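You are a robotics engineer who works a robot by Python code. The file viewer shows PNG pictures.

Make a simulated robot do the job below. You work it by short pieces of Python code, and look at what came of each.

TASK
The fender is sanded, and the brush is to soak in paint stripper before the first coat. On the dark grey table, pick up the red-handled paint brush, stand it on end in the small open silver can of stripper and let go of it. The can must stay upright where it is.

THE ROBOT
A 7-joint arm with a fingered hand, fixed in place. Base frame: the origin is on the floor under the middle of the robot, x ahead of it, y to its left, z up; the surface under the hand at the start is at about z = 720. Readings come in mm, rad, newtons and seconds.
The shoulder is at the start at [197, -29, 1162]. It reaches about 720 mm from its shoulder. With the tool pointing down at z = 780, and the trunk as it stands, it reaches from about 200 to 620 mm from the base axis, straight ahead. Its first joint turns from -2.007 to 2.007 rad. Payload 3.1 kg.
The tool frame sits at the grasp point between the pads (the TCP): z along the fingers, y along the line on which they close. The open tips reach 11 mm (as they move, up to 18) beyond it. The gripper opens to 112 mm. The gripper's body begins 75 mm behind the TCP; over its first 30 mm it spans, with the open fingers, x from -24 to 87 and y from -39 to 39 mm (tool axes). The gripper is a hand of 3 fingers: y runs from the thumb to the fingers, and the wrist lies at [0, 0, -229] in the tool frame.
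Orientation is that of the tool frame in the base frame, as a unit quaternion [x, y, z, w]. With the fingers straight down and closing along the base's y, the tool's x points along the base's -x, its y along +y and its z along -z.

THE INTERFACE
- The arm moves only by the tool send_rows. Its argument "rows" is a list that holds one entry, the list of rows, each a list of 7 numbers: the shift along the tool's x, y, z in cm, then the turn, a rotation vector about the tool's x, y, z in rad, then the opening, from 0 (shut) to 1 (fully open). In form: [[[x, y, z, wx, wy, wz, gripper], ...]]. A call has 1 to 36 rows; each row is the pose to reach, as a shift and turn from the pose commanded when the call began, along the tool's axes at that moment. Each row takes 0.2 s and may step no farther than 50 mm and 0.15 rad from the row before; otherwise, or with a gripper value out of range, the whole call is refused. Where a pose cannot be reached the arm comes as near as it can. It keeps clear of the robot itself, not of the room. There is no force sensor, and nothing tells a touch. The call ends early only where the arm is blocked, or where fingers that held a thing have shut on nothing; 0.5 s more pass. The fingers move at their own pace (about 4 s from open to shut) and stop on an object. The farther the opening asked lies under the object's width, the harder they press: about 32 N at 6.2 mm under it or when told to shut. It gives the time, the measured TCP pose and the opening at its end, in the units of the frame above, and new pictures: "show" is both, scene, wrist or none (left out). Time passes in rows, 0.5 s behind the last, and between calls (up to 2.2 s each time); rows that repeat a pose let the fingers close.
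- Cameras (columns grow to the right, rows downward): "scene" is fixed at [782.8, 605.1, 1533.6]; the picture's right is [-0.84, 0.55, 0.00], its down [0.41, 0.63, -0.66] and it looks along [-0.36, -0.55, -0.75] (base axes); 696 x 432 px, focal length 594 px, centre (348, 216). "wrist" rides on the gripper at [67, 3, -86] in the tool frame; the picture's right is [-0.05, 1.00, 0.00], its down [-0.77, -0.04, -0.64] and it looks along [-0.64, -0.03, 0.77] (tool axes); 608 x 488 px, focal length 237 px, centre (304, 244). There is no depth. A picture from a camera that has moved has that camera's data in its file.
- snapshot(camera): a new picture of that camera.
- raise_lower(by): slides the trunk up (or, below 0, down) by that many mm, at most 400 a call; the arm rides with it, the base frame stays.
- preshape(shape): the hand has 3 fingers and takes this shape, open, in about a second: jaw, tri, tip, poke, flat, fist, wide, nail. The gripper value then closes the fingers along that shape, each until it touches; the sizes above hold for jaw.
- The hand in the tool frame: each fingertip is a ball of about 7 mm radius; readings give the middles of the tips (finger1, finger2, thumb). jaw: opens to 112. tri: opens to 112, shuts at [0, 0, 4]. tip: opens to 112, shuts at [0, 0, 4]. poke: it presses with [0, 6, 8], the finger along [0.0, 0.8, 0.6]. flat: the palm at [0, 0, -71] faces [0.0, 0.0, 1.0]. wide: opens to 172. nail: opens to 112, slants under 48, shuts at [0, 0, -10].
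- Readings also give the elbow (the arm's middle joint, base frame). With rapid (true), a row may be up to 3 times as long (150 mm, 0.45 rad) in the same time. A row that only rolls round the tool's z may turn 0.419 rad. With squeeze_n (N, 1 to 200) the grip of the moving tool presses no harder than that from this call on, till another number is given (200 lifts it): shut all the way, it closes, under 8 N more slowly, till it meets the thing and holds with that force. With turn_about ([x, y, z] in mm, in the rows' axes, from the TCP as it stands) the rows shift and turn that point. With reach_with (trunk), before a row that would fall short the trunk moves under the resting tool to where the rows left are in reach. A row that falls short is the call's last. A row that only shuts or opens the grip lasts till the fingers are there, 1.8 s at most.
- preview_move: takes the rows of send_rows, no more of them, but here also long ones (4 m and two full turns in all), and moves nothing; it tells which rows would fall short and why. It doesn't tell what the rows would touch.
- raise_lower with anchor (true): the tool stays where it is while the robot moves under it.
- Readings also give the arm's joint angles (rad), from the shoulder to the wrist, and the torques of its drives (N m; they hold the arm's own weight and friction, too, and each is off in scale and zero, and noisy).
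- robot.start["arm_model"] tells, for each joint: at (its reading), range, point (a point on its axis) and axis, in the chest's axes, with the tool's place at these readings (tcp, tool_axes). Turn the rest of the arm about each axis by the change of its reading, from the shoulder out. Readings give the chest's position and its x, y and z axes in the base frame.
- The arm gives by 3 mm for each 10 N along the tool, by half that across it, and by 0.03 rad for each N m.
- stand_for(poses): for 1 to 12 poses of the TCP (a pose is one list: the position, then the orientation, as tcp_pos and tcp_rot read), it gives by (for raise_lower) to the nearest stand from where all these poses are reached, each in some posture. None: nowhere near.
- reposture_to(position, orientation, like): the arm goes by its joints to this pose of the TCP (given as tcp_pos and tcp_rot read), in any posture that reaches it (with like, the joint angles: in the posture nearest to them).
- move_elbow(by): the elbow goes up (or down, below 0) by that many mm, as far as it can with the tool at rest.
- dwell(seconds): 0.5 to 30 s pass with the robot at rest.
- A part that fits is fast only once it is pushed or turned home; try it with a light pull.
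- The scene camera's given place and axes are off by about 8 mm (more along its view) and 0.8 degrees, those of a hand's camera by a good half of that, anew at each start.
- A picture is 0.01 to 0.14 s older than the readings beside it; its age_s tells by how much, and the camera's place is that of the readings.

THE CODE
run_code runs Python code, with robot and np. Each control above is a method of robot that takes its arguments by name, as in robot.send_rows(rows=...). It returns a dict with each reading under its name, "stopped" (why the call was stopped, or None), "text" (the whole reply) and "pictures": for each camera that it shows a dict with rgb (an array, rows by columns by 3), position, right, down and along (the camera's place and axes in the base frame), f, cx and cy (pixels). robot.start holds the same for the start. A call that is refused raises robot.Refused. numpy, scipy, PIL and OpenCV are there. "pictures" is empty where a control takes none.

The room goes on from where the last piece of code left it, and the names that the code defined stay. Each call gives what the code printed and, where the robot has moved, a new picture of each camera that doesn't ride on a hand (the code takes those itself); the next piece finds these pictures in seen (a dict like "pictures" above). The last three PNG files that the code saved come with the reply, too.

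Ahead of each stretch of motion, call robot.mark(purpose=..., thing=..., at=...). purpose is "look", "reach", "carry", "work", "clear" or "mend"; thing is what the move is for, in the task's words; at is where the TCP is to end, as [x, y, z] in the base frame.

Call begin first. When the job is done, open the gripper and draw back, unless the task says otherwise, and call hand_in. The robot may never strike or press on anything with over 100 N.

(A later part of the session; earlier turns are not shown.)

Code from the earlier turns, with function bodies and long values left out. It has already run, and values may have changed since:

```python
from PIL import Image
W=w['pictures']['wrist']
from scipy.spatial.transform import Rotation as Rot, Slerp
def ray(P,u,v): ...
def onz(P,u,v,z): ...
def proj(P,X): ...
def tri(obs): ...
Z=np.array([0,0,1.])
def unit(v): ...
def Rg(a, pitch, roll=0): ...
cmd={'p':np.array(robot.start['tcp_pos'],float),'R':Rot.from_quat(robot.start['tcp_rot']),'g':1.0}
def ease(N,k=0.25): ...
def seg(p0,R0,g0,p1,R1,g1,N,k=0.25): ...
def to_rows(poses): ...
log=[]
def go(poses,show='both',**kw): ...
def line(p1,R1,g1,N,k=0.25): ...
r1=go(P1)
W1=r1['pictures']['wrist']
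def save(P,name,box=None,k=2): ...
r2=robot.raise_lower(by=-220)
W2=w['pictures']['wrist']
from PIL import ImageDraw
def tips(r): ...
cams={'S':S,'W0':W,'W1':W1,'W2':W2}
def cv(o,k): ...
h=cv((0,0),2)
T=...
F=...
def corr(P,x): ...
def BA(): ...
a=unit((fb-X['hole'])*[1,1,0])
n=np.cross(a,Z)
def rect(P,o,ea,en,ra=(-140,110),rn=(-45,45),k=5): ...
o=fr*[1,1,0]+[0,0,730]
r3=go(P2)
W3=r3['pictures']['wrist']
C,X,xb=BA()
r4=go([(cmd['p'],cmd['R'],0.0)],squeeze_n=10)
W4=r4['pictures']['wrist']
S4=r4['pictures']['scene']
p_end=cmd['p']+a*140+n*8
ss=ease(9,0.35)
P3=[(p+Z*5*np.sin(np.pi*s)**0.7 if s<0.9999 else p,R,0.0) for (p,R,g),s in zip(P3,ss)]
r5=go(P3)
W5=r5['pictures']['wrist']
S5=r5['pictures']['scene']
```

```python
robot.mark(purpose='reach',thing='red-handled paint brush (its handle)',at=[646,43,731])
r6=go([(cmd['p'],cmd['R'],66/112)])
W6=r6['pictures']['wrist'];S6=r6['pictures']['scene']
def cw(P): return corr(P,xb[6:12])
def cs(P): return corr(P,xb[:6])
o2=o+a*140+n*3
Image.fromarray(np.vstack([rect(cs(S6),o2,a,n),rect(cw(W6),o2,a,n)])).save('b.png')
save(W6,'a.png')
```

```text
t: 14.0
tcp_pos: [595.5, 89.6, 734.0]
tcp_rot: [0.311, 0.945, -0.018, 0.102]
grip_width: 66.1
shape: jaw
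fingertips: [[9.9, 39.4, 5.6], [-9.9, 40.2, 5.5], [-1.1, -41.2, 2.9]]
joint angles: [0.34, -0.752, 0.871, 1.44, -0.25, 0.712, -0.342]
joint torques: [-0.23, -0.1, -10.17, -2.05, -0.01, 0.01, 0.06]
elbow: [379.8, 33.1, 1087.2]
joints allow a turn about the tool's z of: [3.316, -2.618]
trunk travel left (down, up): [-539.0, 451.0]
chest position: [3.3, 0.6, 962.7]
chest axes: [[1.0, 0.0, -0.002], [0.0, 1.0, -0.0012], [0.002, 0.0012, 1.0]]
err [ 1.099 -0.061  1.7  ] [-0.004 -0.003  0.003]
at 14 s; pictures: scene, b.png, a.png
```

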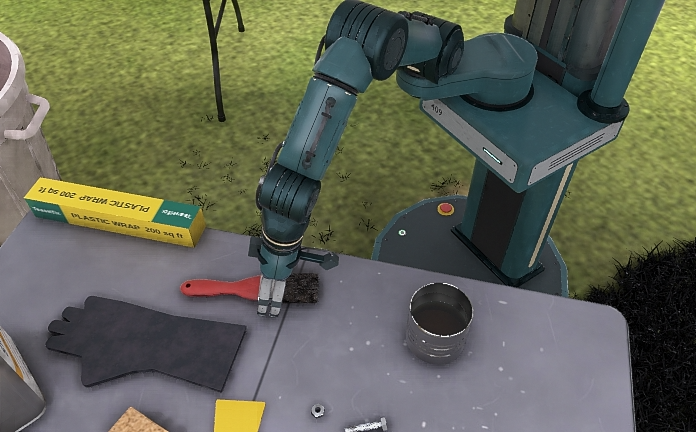

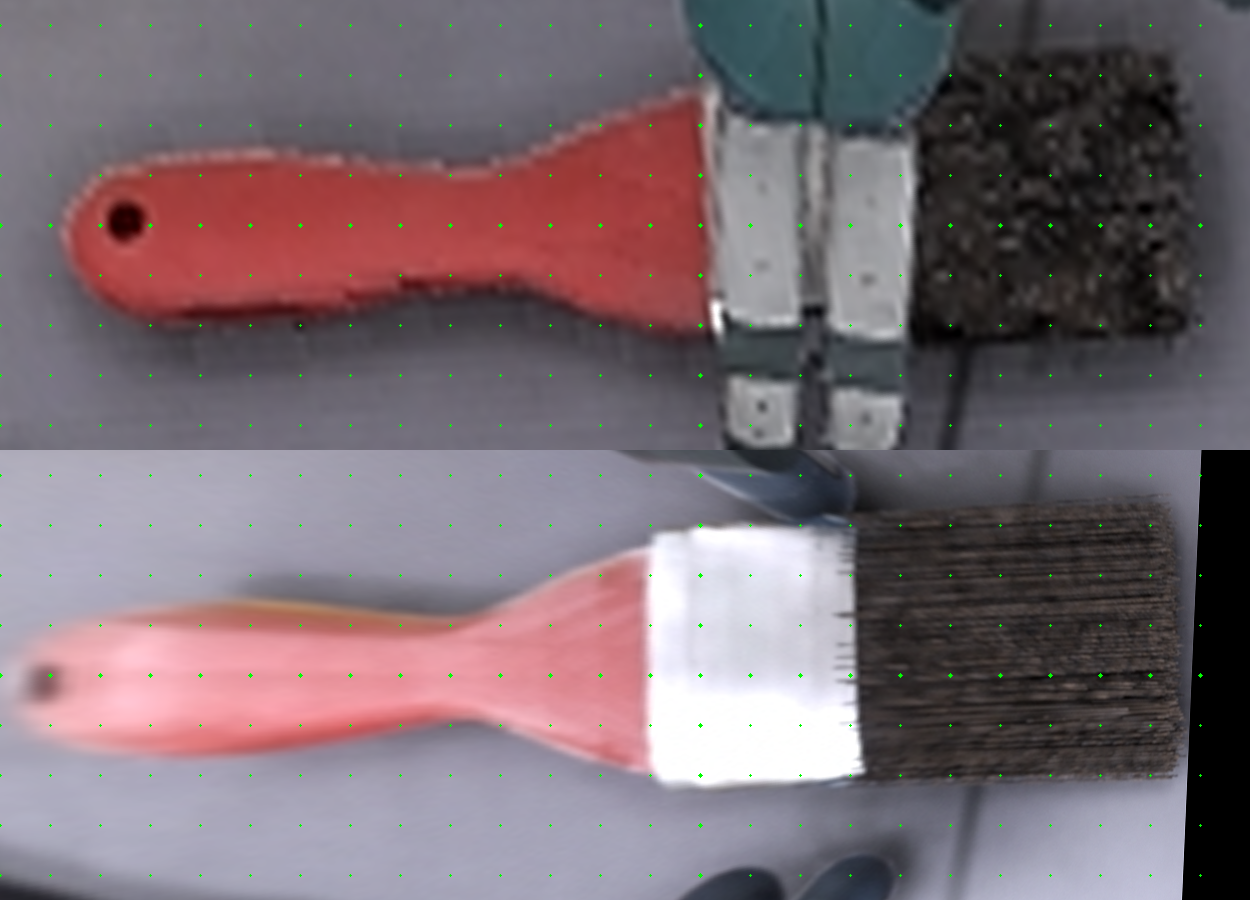

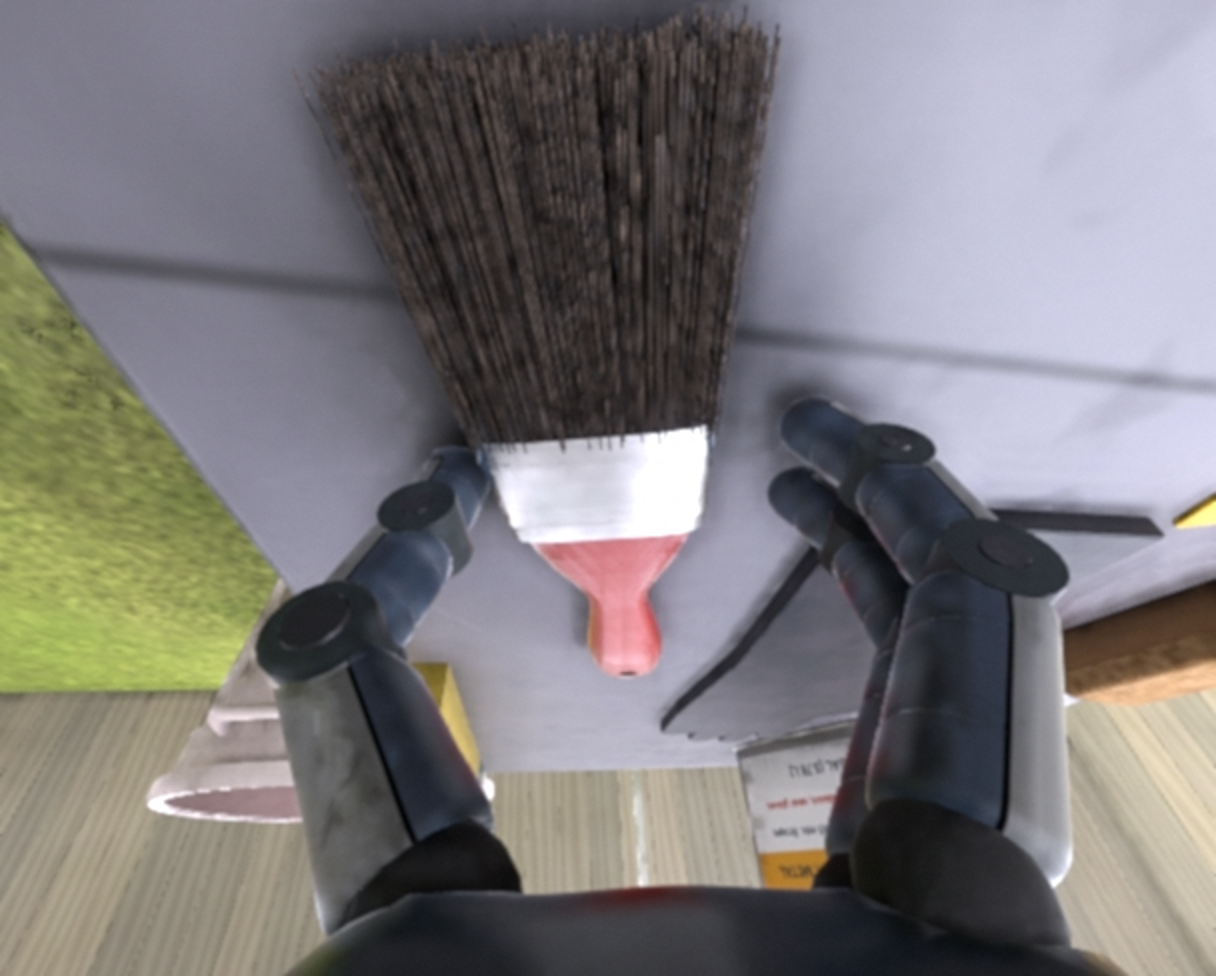

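```python
for r in log:
    P=r['pictures']['wrist']; print(Rot.from_quat(r['tcp_rot']).inv().apply(P['position']-r['tcp_pos']))
a2=unit(a-0.042*n); n2=np.cross(a2,Z)
neck=(o2+a*(-47)+n*(-1.2))*[1,1,0]
g2=neck+[-0.8,0,729.8]; R2=Rg(a2,0,0)
print(a2,g2)
canc=np.array([422.9,295.7,0])
def Rplace(phi,lean):
    f=np.array([np.cos(np.radians(phi)),np.sin(np.radians(phi)),0]); return Rg(-f,90+lean),f
for phi in (-34,-20,-5,80,100):
    Rp,f=Rplace(phi,11)
    tip=canc-f*10+Z*722
    pf=tip-Rp.apply([144,0,3.5])
    Rv,_=Rplace(phi,0)
    pa=canc+Z*835-Rv.apply([144,0,3.5])
    print(phi,pf,pf-Rp.apply([0,0,229]),robot.preview_move(rows=[to_rows([(g2,R2,.3),(g2+Z*70,R2,.3),(pa,Rv,.3),(pf,Rp,.3),(pf-f*80+Z*30,Rp,.3)])])['text'])
```

```text
[ 67.089   3.377 -86.718]
[ 66.983   4.034 -84.439]
[ 66.927   3.957 -84.542]
[ 65.98    1.794 -86.556]
[ 65.98    1.794 -86.556]
[-0.829  0.56   0.   ] [646.051  42.558 729.8  ]
-34 [388.982 318.578 862.686] [202.621 444.28  818.991] every row is in reach
fingertips at the last pose, as now bent (base frame): [[351.0, 392.0, 884.0], [348.0, 395.0, 903.0], [303.0, 328.0, 893.0]]
-20 [384.455 309.693 862.686] [173.219 386.576 818.991] every row is in reach
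fingertips at the last pose, as now bent (base frame): [[330.0, 372.0, 884.0], [327.0, 374.0, 903.0], [299.0, 298.0, 893.0]]
-5 [382.143 299.266 862.686] [158.206 318.858 818.991] every row is in reach
fingertips at the last pose, as now bent (base frame): [[313.0, 345.0, 883.0], [310.0, 346.0, 903.0], [302.0, 266.0, 893.0]]
80 [415.796 255.409 862.686] [376.761  34.032 818.991] would fall short: row 3, 4, 5 (row 3: joint 1, 2, 7 at its end (1 is at the shoulder); short by 133.0 mm and 0.82 rad; another posture of the arm reaches the last pose; with reach_with the robot looks for a place from which the rows are in reach)
fingertips at the last pose, as now bent (base frame): [[365.0, 190.0, 884.0], [364.0, 187.0, 903.0], [443.0, 173.0, 893.0]]
100 [430.004 255.409 862.686] [469.039  34.032 818.991] would fall short: row 3, 4, 5 (row 3: the arm would meet the robot's body; short by 116.0 mm and 0.785 rad; another posture of the arm reaches the last pose; with reach_with the robot looks for a place from which the rows are in reach)
fingertips at the last pose, as now bent (base frame): [[405.0, 177.0, 884.0], [404.0, 173.0, 904.0], [484.0, 187.0, 894.0]]
at 14 s; pictures: scene
```

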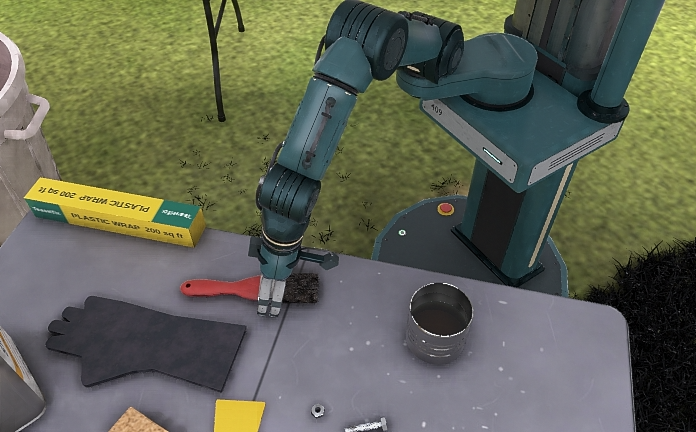

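```python
g2[2]=729.6
N=8; ss=ease(N,0.35)
P4=line(g2,R2,42/112,N,0.35)
gs=[66,66,66,63,57,51,46,42]
P4=[(p+Z*3*np.sin(np.pi*s)-n*2*np.sin(np.pi*s),R,g/112) for (p,R,_),s,g in zip(P4,ss,gs)]
robot.mark(purpose='reach',thing='red-handled paint brush (its handle)',at=[float(v) for v in g2])
r7=go(P4)
W7=r7['pictures']['wrist'];S7=r7['pictures']['scene']
print(tips(r7))
save(W7,'a.png'); save(S7,'b.png',(160,220,360,340),7)
```

```text
t: 16.1
tcp_pos: [646.8, 42.1, 731.0]
tcp_rot: [0.294, 0.956, 0.003, 0.003]
grip_width: 40.8
shape: jaw
fingertips: [[9.8, 26.6, 4.4], [-10.4, 26.7, 3.9], [-0.2, -27.5, 3.0]]
joint angles: [0.195, -0.346, 1.166, 0.822, 0.003, 1.143, -0.826]
joint torques: [0.32, -0.54, -11.07, -2.12, -0.02, 0.01, 0.11]
elbow: [425.0, 6.8, 1023.2]
joints allow a turn about the tool's z of: [4.014, -2.094]
trunk travel left (down, up): [-539.0, 451.0]
chest position: [3.5, 0.5, 962.7]
chest axes: [[1.0, 0.0, -0.0022], [0.0, 1.0, -0.0011], [0.0022, 0.0011, 1.0]]
err [ 0.749 -0.458  1.4  ] [ 0.004 -0.007 -0.003]
[[653.673  69.627 726.761]
 [670.434  58.357 727.342]
 [631.536  19.252 727.795]]
at 16 s; pictures: scene, a.png, b.png
```

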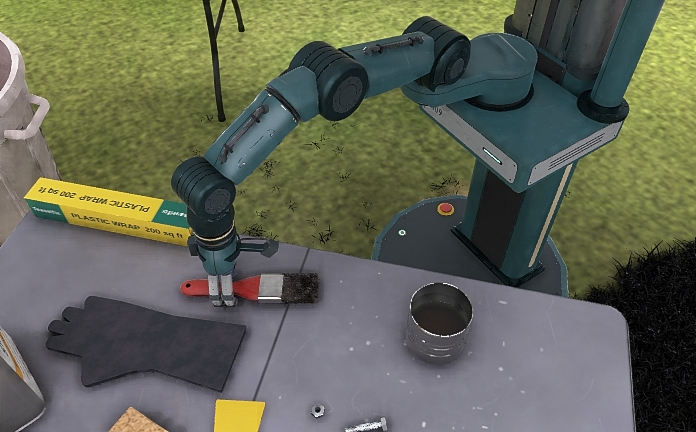

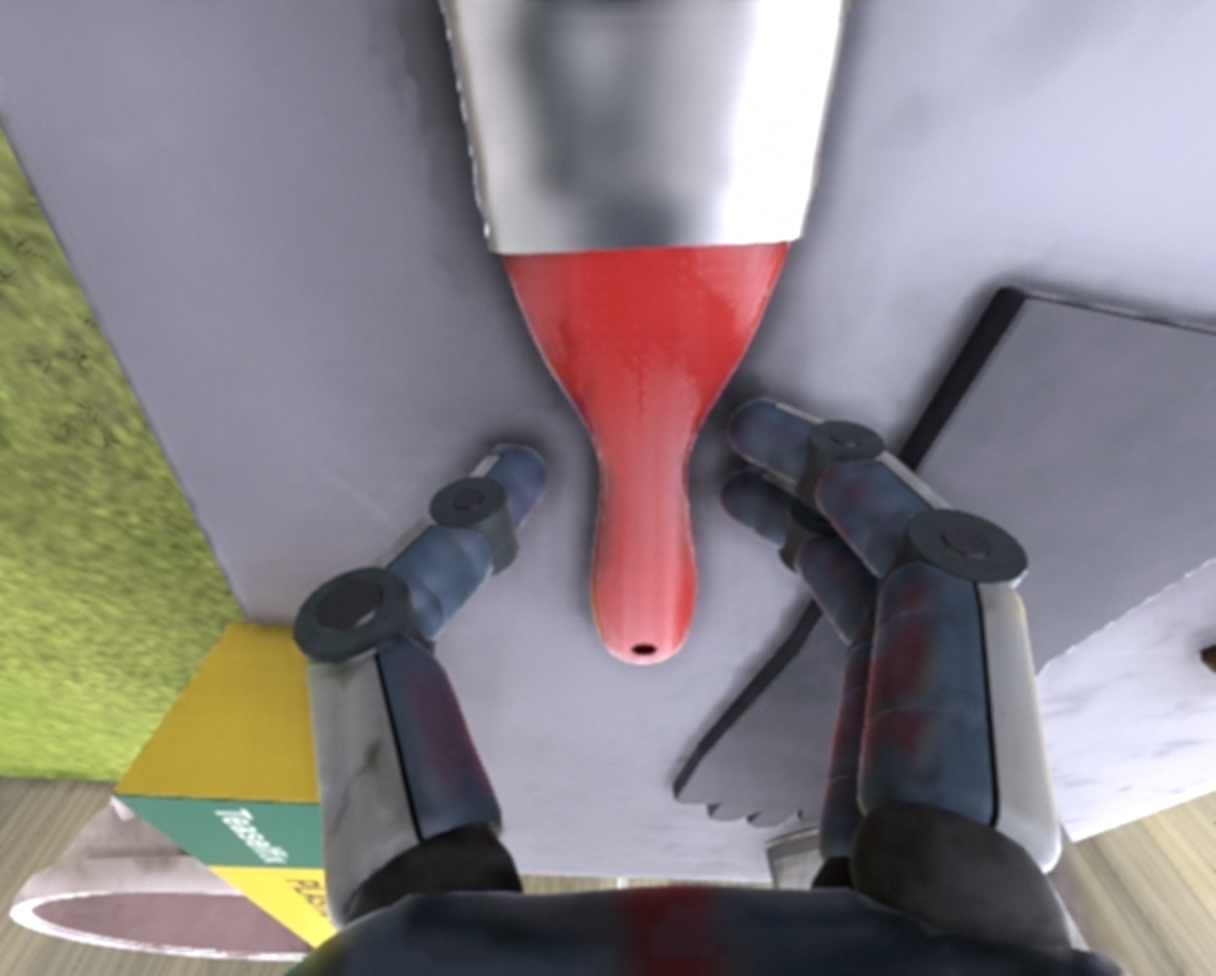

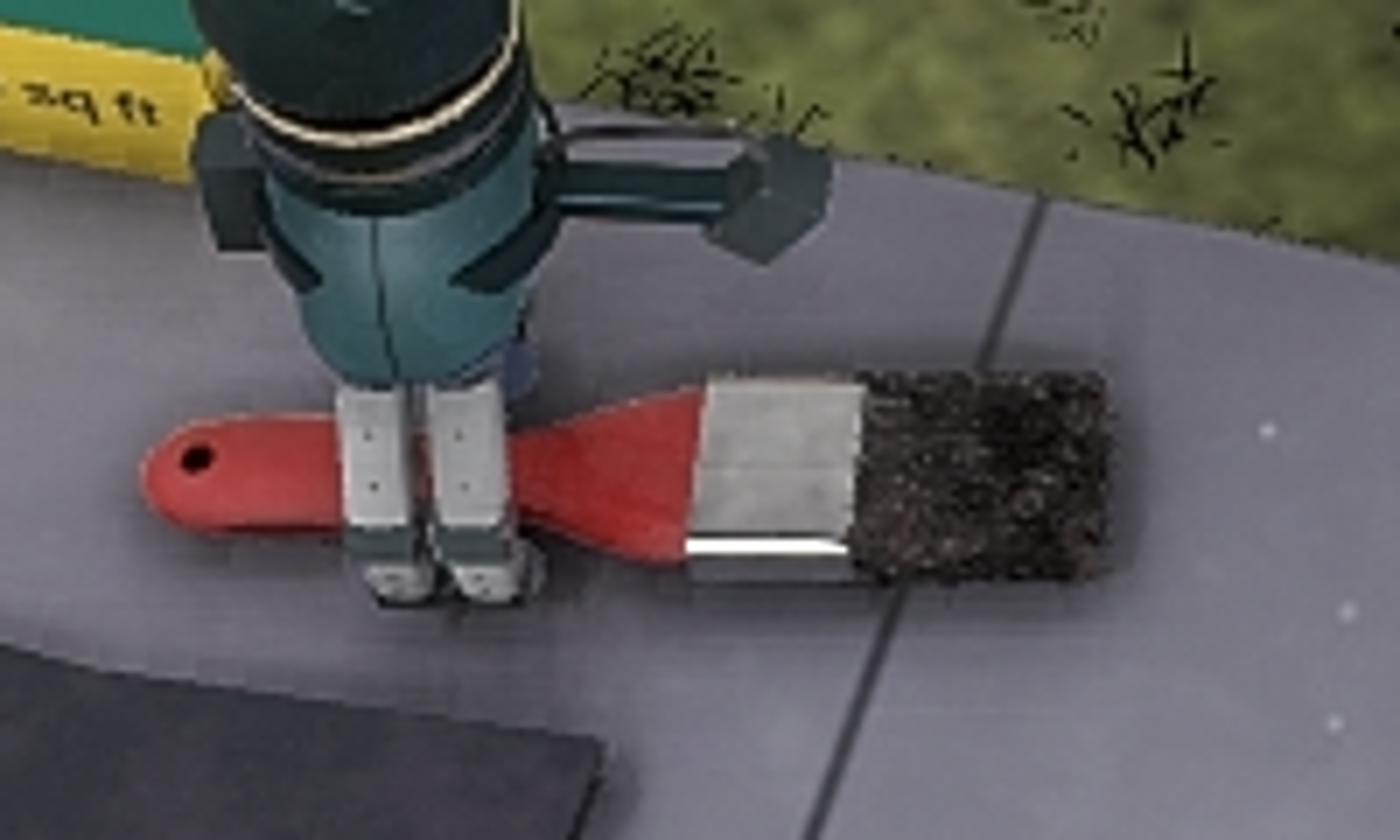

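```python
r8=go([(cmd['p'],cmd['R'],0.0)],squeeze_n=18)
W8=r8['pictures']['wrist'];S8=r8['pictures']['scene']
print(tips(r8))
save(W8,'a.png'); save(S8,'b.png',(160,220,360,340),7)
```

```text
t: 17.6
tcp_pos: [646.6, 42.1, 730.8]
tcp_rot: [0.294, 0.956, 0.002, 0.002]
grip_width: 19.5
shape: jaw
fingertips: [[10.4, 16.3, 4.4], [-9.8, 15.3, 4.2], [-0.3, -16.2, 2.9]]
joint angles: [0.195, -0.346, 1.166, 0.824, 0.002, 1.143, -0.824]
joint torques: [-0.09, -0.32, -11.06, -1.86, 0.13, 0.02, 0.05]
elbow: [425.0, 6.8, 1023.2]
joints allow a turn about the tool's z of: [4.014, -2.094]
trunk travel left (down, up): [-539.0, 451.0]
chest position: [3.5, 0.4, 962.7]
chest axes: [[1.0, -0.0001, -0.0022], [0.0001, 1.0, -0.001], [0.0022, 0.001, 1.0]]
err [ 0.549 -0.458  1.2  ] [ 0.003 -0.005 -0.003]
[[647.178  61.439 726.454]
 [663.325  49.26  726.702]
 [637.76   28.539 727.82 ]]
at 18 s; pictures: scene, a.png, b.png
```

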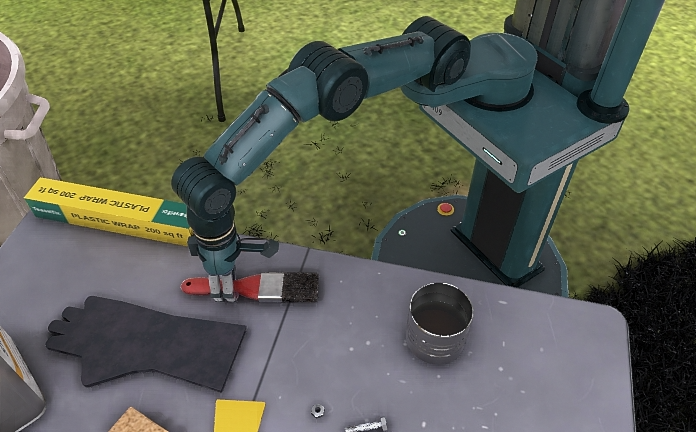

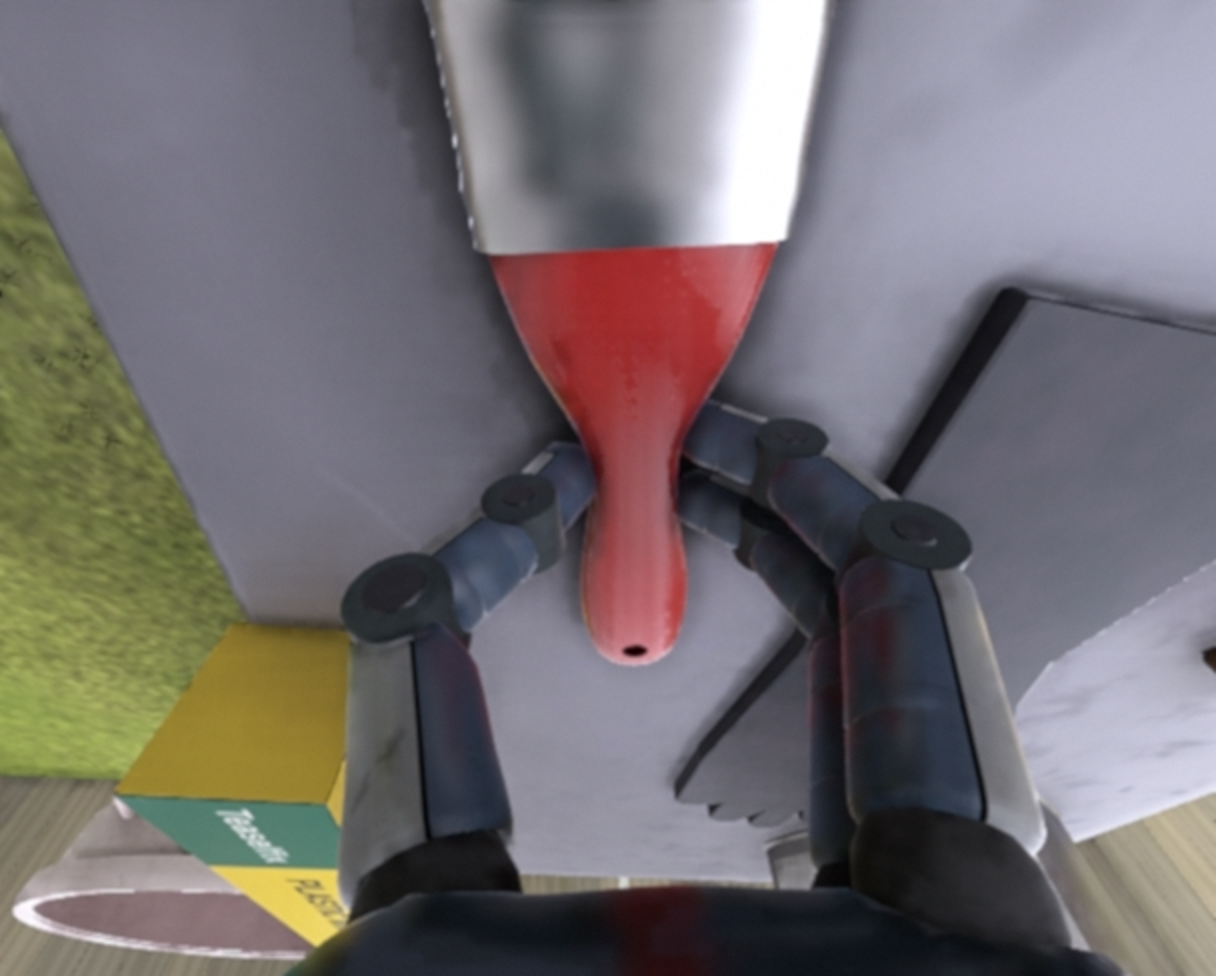

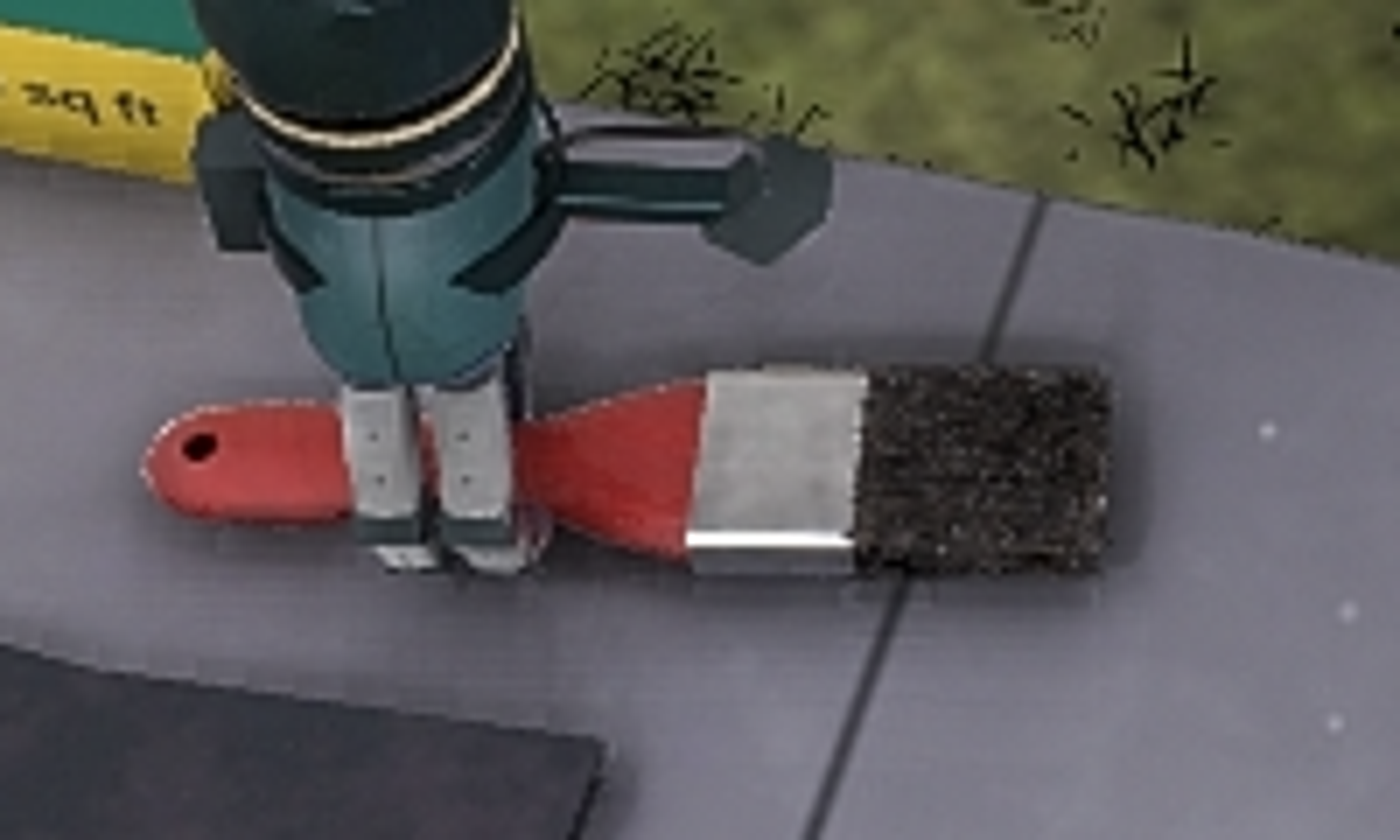

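```python
Rp,f=Rplace(-28,11)
pf=canc-f*10+Z*722-Rp.apply([144,0,3.5])
robot.mark(purpose='carry',thing='red-handled paint brush, into the small silver can',at=[float(v) for v in pf])
r9=go(line(cmd['p']+[-8,9,55],cmd['R'],0.0,5,0.4))
W9=r9['pictures']['wrist'];S9=r9['pictures']['scene']
save(W9,'a.png'); save(S9,'b.png',(150,200,350,320),7)
```

```text
t: 19.1
tcp_pos: [638.8, 50.5, 785.8]
tcp_rot: [0.294, 0.956, 0.002, 0.003]
grip_width: 19.0
shape: jaw
fingertips: [[10.4, 16.3, 4.4], [-9.8, 15.3, 4.2], [-0.3, -16.2, 2.9]]
joint angles: [0.194, -0.368, 1.019, 0.873, 0.0, 1.241, -0.799]
joint torques: [0.31, -0.42, -11.62, -2.34, 0.08, 0.03, 0.12]
elbow: [409.9, 11.6, 1056.7]
joints allow a turn about the tool's z of: [4.014, -2.269]
trunk travel left (down, up): [-539.0, 451.0]
chest position: [3.7, 0.5, 962.7]
chest axes: [[1.0, 0.0, -0.0024], [0.0, 1.0, -0.0011], [0.0024, 0.0011, 1.0]]
err [ 0.749 -1.058  1.2  ] [ 0.002 -0.007 -0.003]
at 19 s; pictures: scene, a.png, b.png
```

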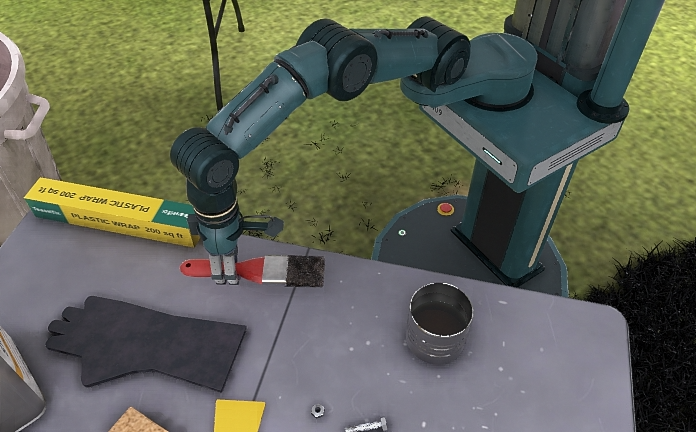

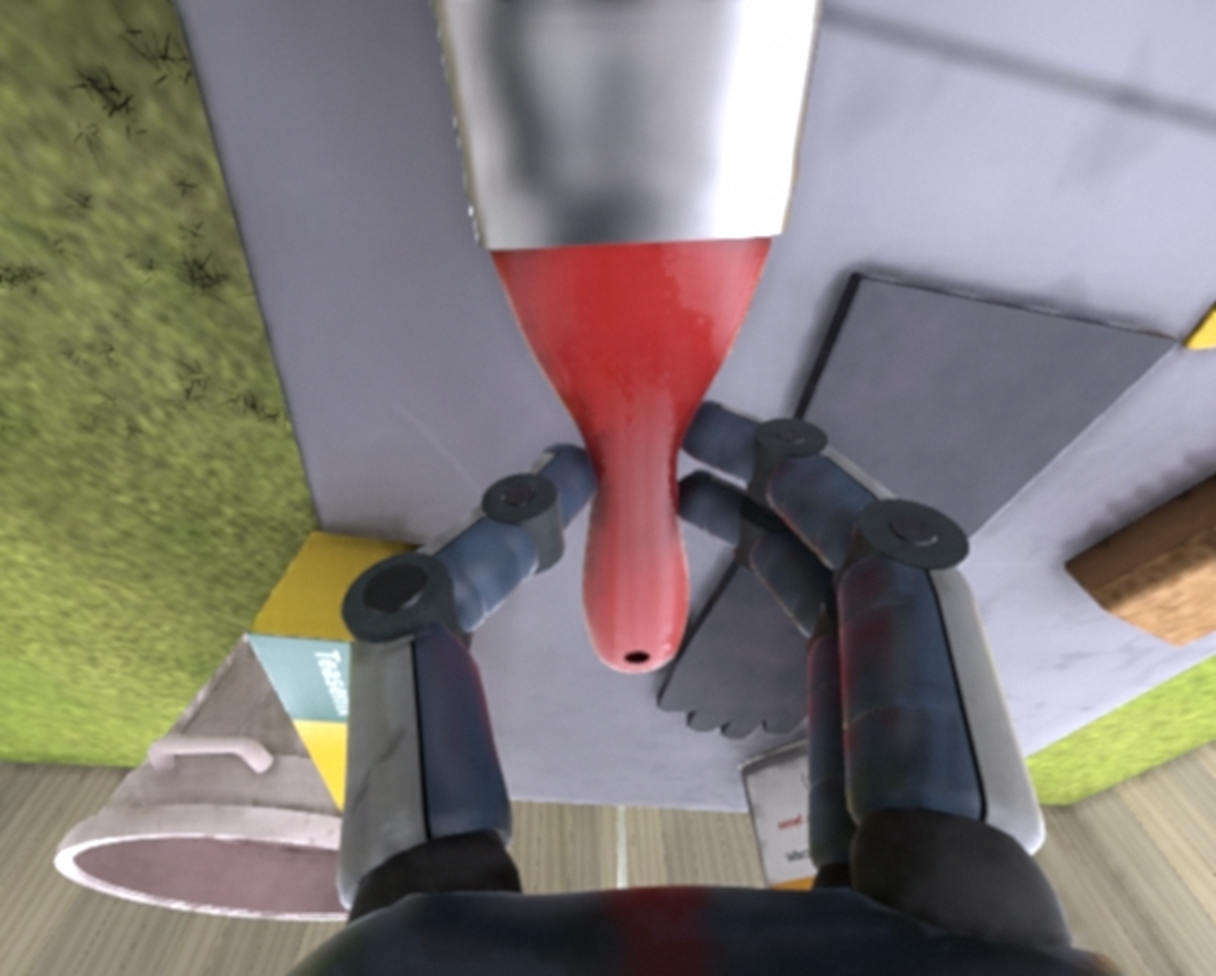

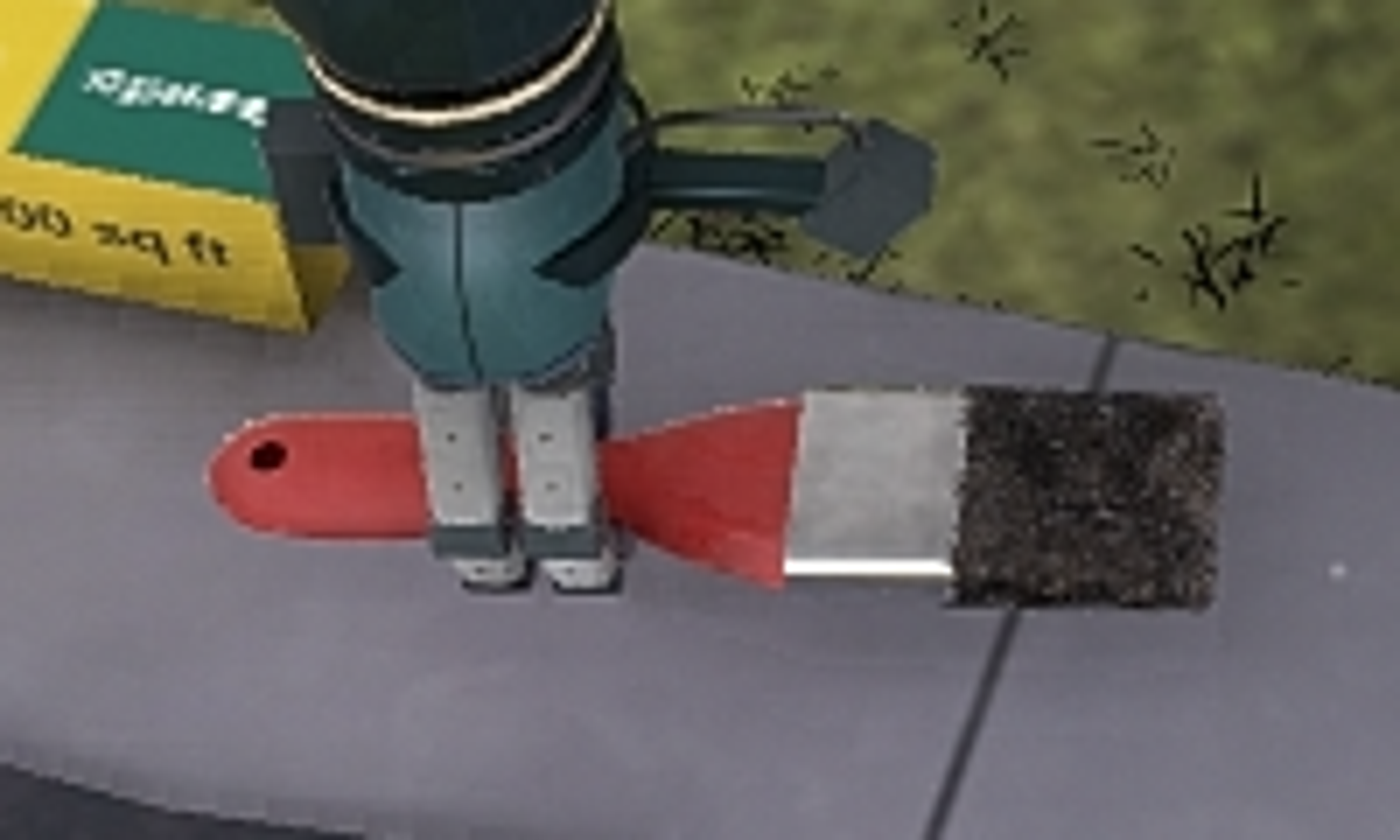

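```python
tipT=np.array([144,-2,8.])
Rv,f=Rplace(-28,3)
pa=canc-f*3+Z*830-Rv.apply(tipT)
N=17; ss=ease(N,0.25)
P5=line(pa,Rv,0.0,N,0.25)
z0=cmd['p'][2]
P5=[(np.r_[p[:2],z0+(pa[2]-z0)*(1-(1-s)**1.9)],R,0.0) for (p,R,_),s in zip(P5,ss)]
for p,R,_ in P5:
    t=p+R.apply(tipT); c=p+R.apply([91,3,-90])
    print(p.round(),'tip',t.round(),round(np.linalg.norm((t-canc)[:2])),'cam z',c[2].round(),'wrist',(p-R.apply([0,0,229])).round())
print(robot.preview_move(rows=[to_rows(P5+[(pf,Rp,0),(pf-f*80+Z*30,Rp,0)])])['text'])
```

```text
[636.  54. 788.] tip [516. 133. 778.] 187 cam z 877.0 wrist [ 633.   56. 1017.]
[630.  61. 798.] tip [509. 139. 781.] 179 cam z 882.0 wrist [ 618.   68. 1026.]
[619.  73. 813.] tip [500. 150. 786.] 165 cam z 890.0 wrist [ 592.   88. 1040.]
[604.  89. 834.] tip [488. 164. 792.] 147 cam z 900.0 wrist [ 557.  117. 1056.]
[586. 109. 857.] tip [475. 179. 798.] 127 cam z 909.0 wrist [ 515.  151. 1071.]
[568. 129. 879.] tip [464. 194. 803.] 109 cam z 915.0 wrist [ 474.  184. 1080.]
[550. 149. 898.] tip [454. 208. 808.] 93 cam z 918.0 wrist [ 435.  216. 1084.]
[532. 169. 915.] tip [446. 221. 811.] 78 cam z 919.0 wrist [ 397.  247. 1083.]
[514. 189. 930.] tip [440. 233. 814.] 65 cam z 918.0 wrist [ 361.  276. 1077.]
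[496. 209. 943.] tip [435. 245. 817.] 52 cam z 915.0 wrist [ 328.  304. 1066.]
[478. 229. 954.] tip [431. 256. 820.] 40 cam z 910.0 wrist [ 297.  330. 1051.]
[459. 249. 962.] tip [427. 267. 823.] 29 cam z 903.0 wrist [ 269.  354. 1033.]
[442. 269. 968.] tip [425. 277. 825.] 18 cam z 896.0 wrist [ 244.  376. 1011.]
[427. 285. 972.] tip [423. 286. 828.] 10 cam z 888.0 wrist [226. 394. 991.]
[416. 297. 973.] tip [421. 292. 829.] 4 cam z 883.0 wrist [214. 405. 975.]
[410. 304. 973.] tip [421. 296. 830.] 2 cam z 879.0 wrist [208. 411. 965.]
[407. 306. 973.] tip [420. 297. 830.] 3 cam z 878.0 wrist [206. 414. 961.]
every row is in reach
fingertips at the last pose, as now bent (base frame): [[330.0, 364.0, 883.0], [326.0, 365.0, 903.0], [312.0, 337.0, 893.0]]
at 19 s; pictures: scene
```

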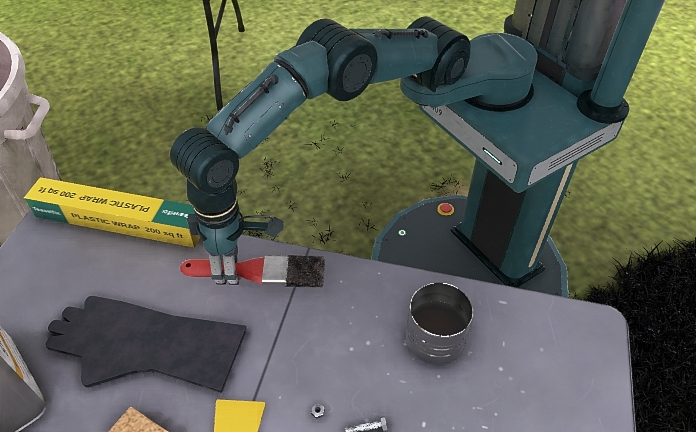

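```python
P5b=[(p+Z*28*np.sin(np.pi*s),R,0.0) for (p,R,_),s in zip(P5,ss)]
t=robot.preview_move(rows=[to_rows(P5b+[(pf,Rp,0)])])['text']; print(t)
assert 'every row' in t
r10=go(P5b)
W10=r10['pictures']['wrist'];S10=r10['pictures']['scene']
save(W10,'a.png'); save(S10,'b.png',(360,110,620,380),4)
```

```text
every row is in reach
fingertips at the last pose, as now bent (base frame): [[400.0, 327.0, 854.0], [396.0, 328.0, 873.0], [383.0, 300.0, 863.0]]
t: 23.3
tcp_pos: [407.9, 308.2, 973.9]
tcp_rot: [0.167, 0.667, -0.178, 0.704]
grip_width: 18.6
shape: jaw
fingertips: [[10.4, 16.3, 4.4], [-9.6, 16.0, 4.1], [-0.3, -16.2, 2.9]]
joint angles: [-0.323, -1.211, 0.78, 1.611, -1.264, 1.918, 0.862]
joint torques: [0.07, 0.03, -9.7, -1.72, -0.53, 0.66, 0.06]
elbow: [199.7, 234.2, 1108.0]
joints allow a turn about the tool's z of: [2.443, -4.014]
trunk travel left (down, up): [-539.0, 451.0]
chest position: [1.0, 3.2, 959.9]
chest axes: [[1.0, 0.0, -0.0008], [0.0, 1.0, -0.003], [0.0008, 0.003, 1.0]]
err [0.418 2.037 0.516] [-0.003 -0.001 -0.004]
at 23 s; pictures: scene, a.png, b.png
```

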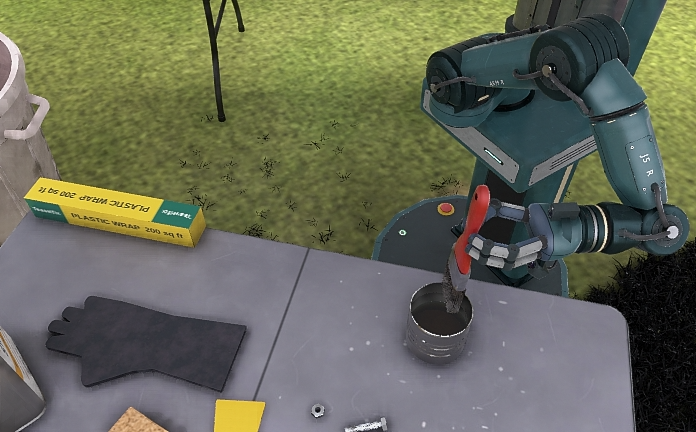

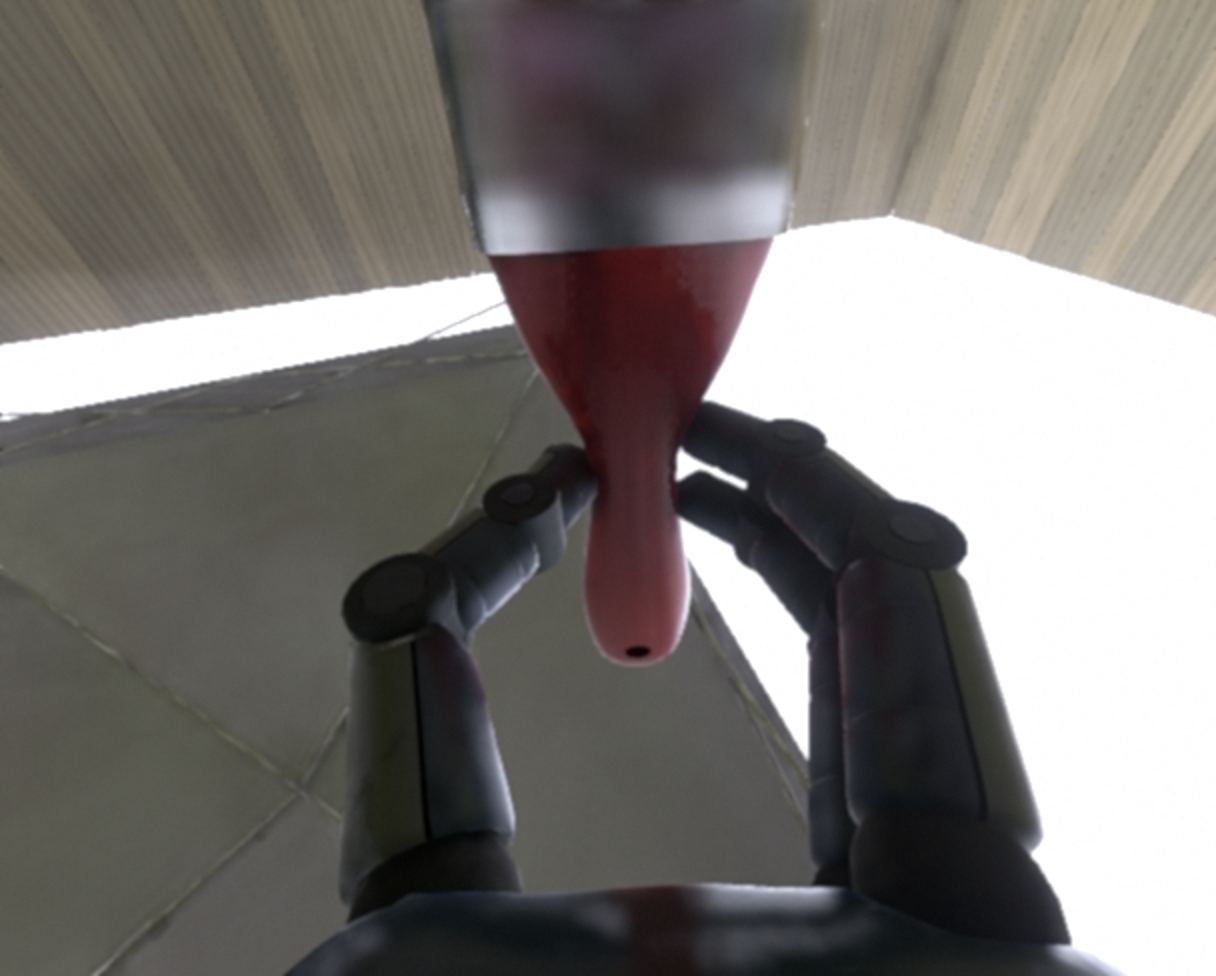

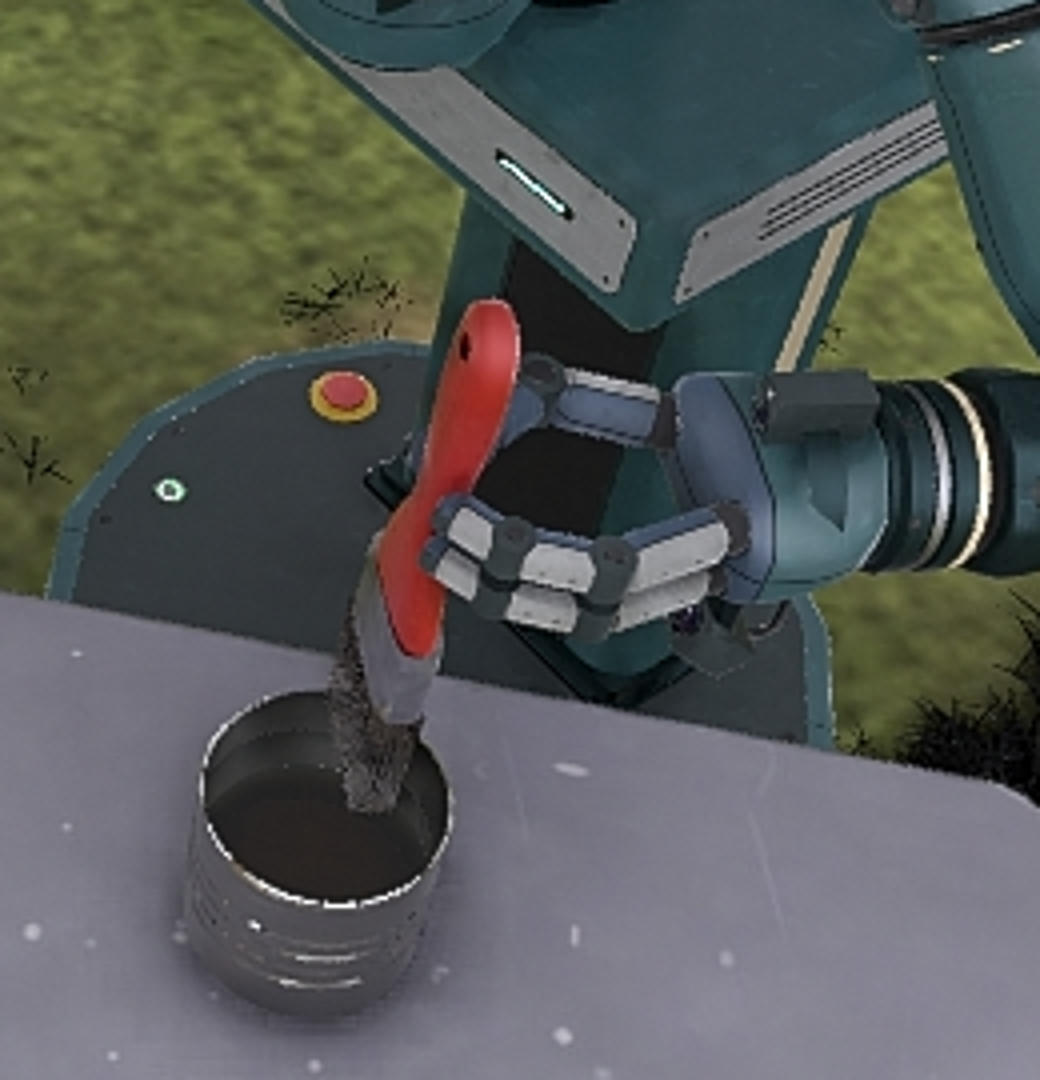

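```python
def frame(r): return np.array(r['tcp_pos']),Rot.from_quat(r['tcp_rot'])
# wrist camera in the tool frame (mean over all views)
Ms=[];ps=[]
for r in log:
    P=r['pictures']['wrist'];p,R=frame(r)
    Ms.append((R.inv()*Rot.from_matrix(np.column_stack([P['right'],P['down'],P['along']]))).as_quat());ps.append(R.inv().apply(P['position']-p))
M=Rot.from_quat(Ms).mean().as_matrix()
WT=cw(dict(W10,position=np.mean(ps,0),right=M[:,0],down=M[:,1],along=M[:,2]))
# reference points with the brush flat on the table (W8)
ref=np.array([onz(WT,*h(492,255),-3.5),onz(WT,*h(777,242),-3.5),onz(WT,*h(634,650),-2.5),onz(WT,*h(424,0),0),onz(WT,*h(834,0),0)])
now=np.array([onz(WT,*h(489,256),-3.5),onz(WT,*h(772,238),-3.5),onz(WT,*h(638,651),-2.5),onz(WT,*h(422,0),0),onz(WT,*h(824,0),0)])
print(ref);print(now)
def overlay(P,r,org,Rb,name,box,k):
    p,R=frame(r); im=Image.fromarray(P['rgb']).crop(box); im=im.resize((im.width*k,im.height*k),Image.BICUBIC); d=ImageDraw.Draw(im)
    def L(pts,c,tool=True):
        Xw=p+R.apply(org+Rb.apply(np.array(pts,float))) if tool else np.array(pts)
        d.line([tuple(q) for q in (proj(P,Xw)-box[:2])*k],fill=c)
    for x in (0,38,97): L([(x,-25,-7),(x,25,-7),(x,25,7),(x,-25,7),(x,-25,-7)],'lime')
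    L([(-114.5+3*np.cos(t),3*np.sin(t),6) for t in np.linspace(0,6.3,12)],'cyan'); L([(-127,0,0),(97,0,0)],'yellow')
    for z in (804.6,719.7): L([canc+[44.4*np.cos(t),44.4*np.sin(t),z] for t in np.linspace(0,6.3,50)],'orange',False)
    im.save(name)
overlay(cs(S10),r10,np.array([48,-1,3.7]),Rot.identity(),'a.png',(390,170,530,375),6)
```

```text
[[ 49.097 -23.743  -3.5  ]
 [ 48.936  21.233  -3.5  ]
 [-66.643  -2.219  -2.5  ]
 [ 78.092 -27.205   0.   ]
 [ 75.843  24.507   0.   ]]
[[ 48.973 -24.248  -3.5  ]
 [ 49.544  20.349  -3.5  ]
 [-67.277  -0.966  -2.5  ]
 [ 78.103 -27.456   0.   ]
 [ 75.898  23.242   0.   ]]
at 23 s; pictures: a.png
```

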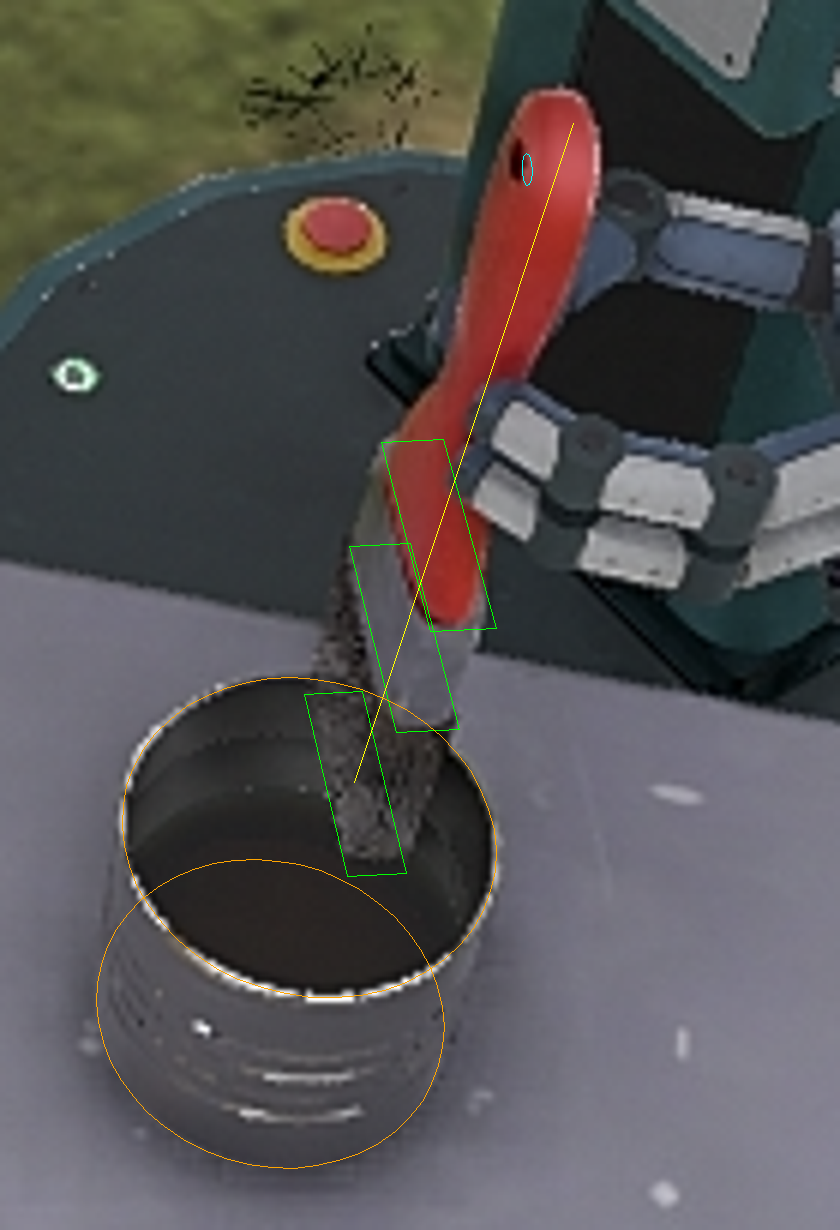

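```python
tipT=np.array([145.5,-3,4.5])
Rp,f=Rplace(-23,11)
pf=canc-f*8+Z*723.3-Rp.apply(tipT)-np.array([0.4,1.8,0.4])
print(pf)
P6=line(pf,Rp,0.0,11,0.4)
t=robot.preview_move(rows=[to_rows(P6+[(pf-f*90+Z*25,Rp,0)])])['text']; print(t)
assert 'every row' in t
robot.mark(purpose='carry',thing='red-handled paint brush, into the small silver can',at=[float(v) for v in pf])
r11=go(P6)
W11=r11['pictures']['wrist'];S11=r11['pictures']['scene']
save(W11,'a.png'); overlay(cs(S11),r11,np.array([48.5,-2,4.5]),Rot.identity(),'b.png',(390,220,560,380),6)
save(S11,'c.png',(390,220,560,380),6)
p,R=frame(r11);print('tip',p+R.apply(tipT))
```

```text
[386.686 312.361 864.868]
every row is in reach
fingertips at the last pose, as now bent (base frame): [[316.0, 360.0, 881.0], [313.0, 362.0, 900.0], [301.0, 332.0, 890.0]]
t: 26.0
tcp_pos: [386.9, 313.0, 865.6]
tcp_rot: [0.128, 0.621, -0.155, 0.757]
grip_width: 18.7
shape: jaw
fingertips: [[10.4, 16.3, 4.4], [-10.5, 15.6, 4.2], [-0.3, -16.2, 2.9]]
joint angles: [-0.375, -1.223, 1.185, 1.571, -1.237, 1.913, 1.203]
joint torques: [-0.19, 0.08, -8.81, -0.61, 0.16, 0.06, 0.06]
elbow: [183.7, 281.5, 1022.2]
joints allow a turn about the tool's z of: [2.094, -4.363]
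trunk travel left (down, up): [-539.0, 451.0]
chest position: [0.5, 3.2, 960.0]
chest axes: [[1.0, 0.0001, -0.0002], [-0.0001, 1.0, -0.003], [0.0002, 0.003, 1.0]]
err [0.214 0.639 0.732] [-0.001 -0.005 -0.004]
tip [415.954 297.479 723.774]
at 26 s; pictures: scene, a.png, b.png, c.png
```

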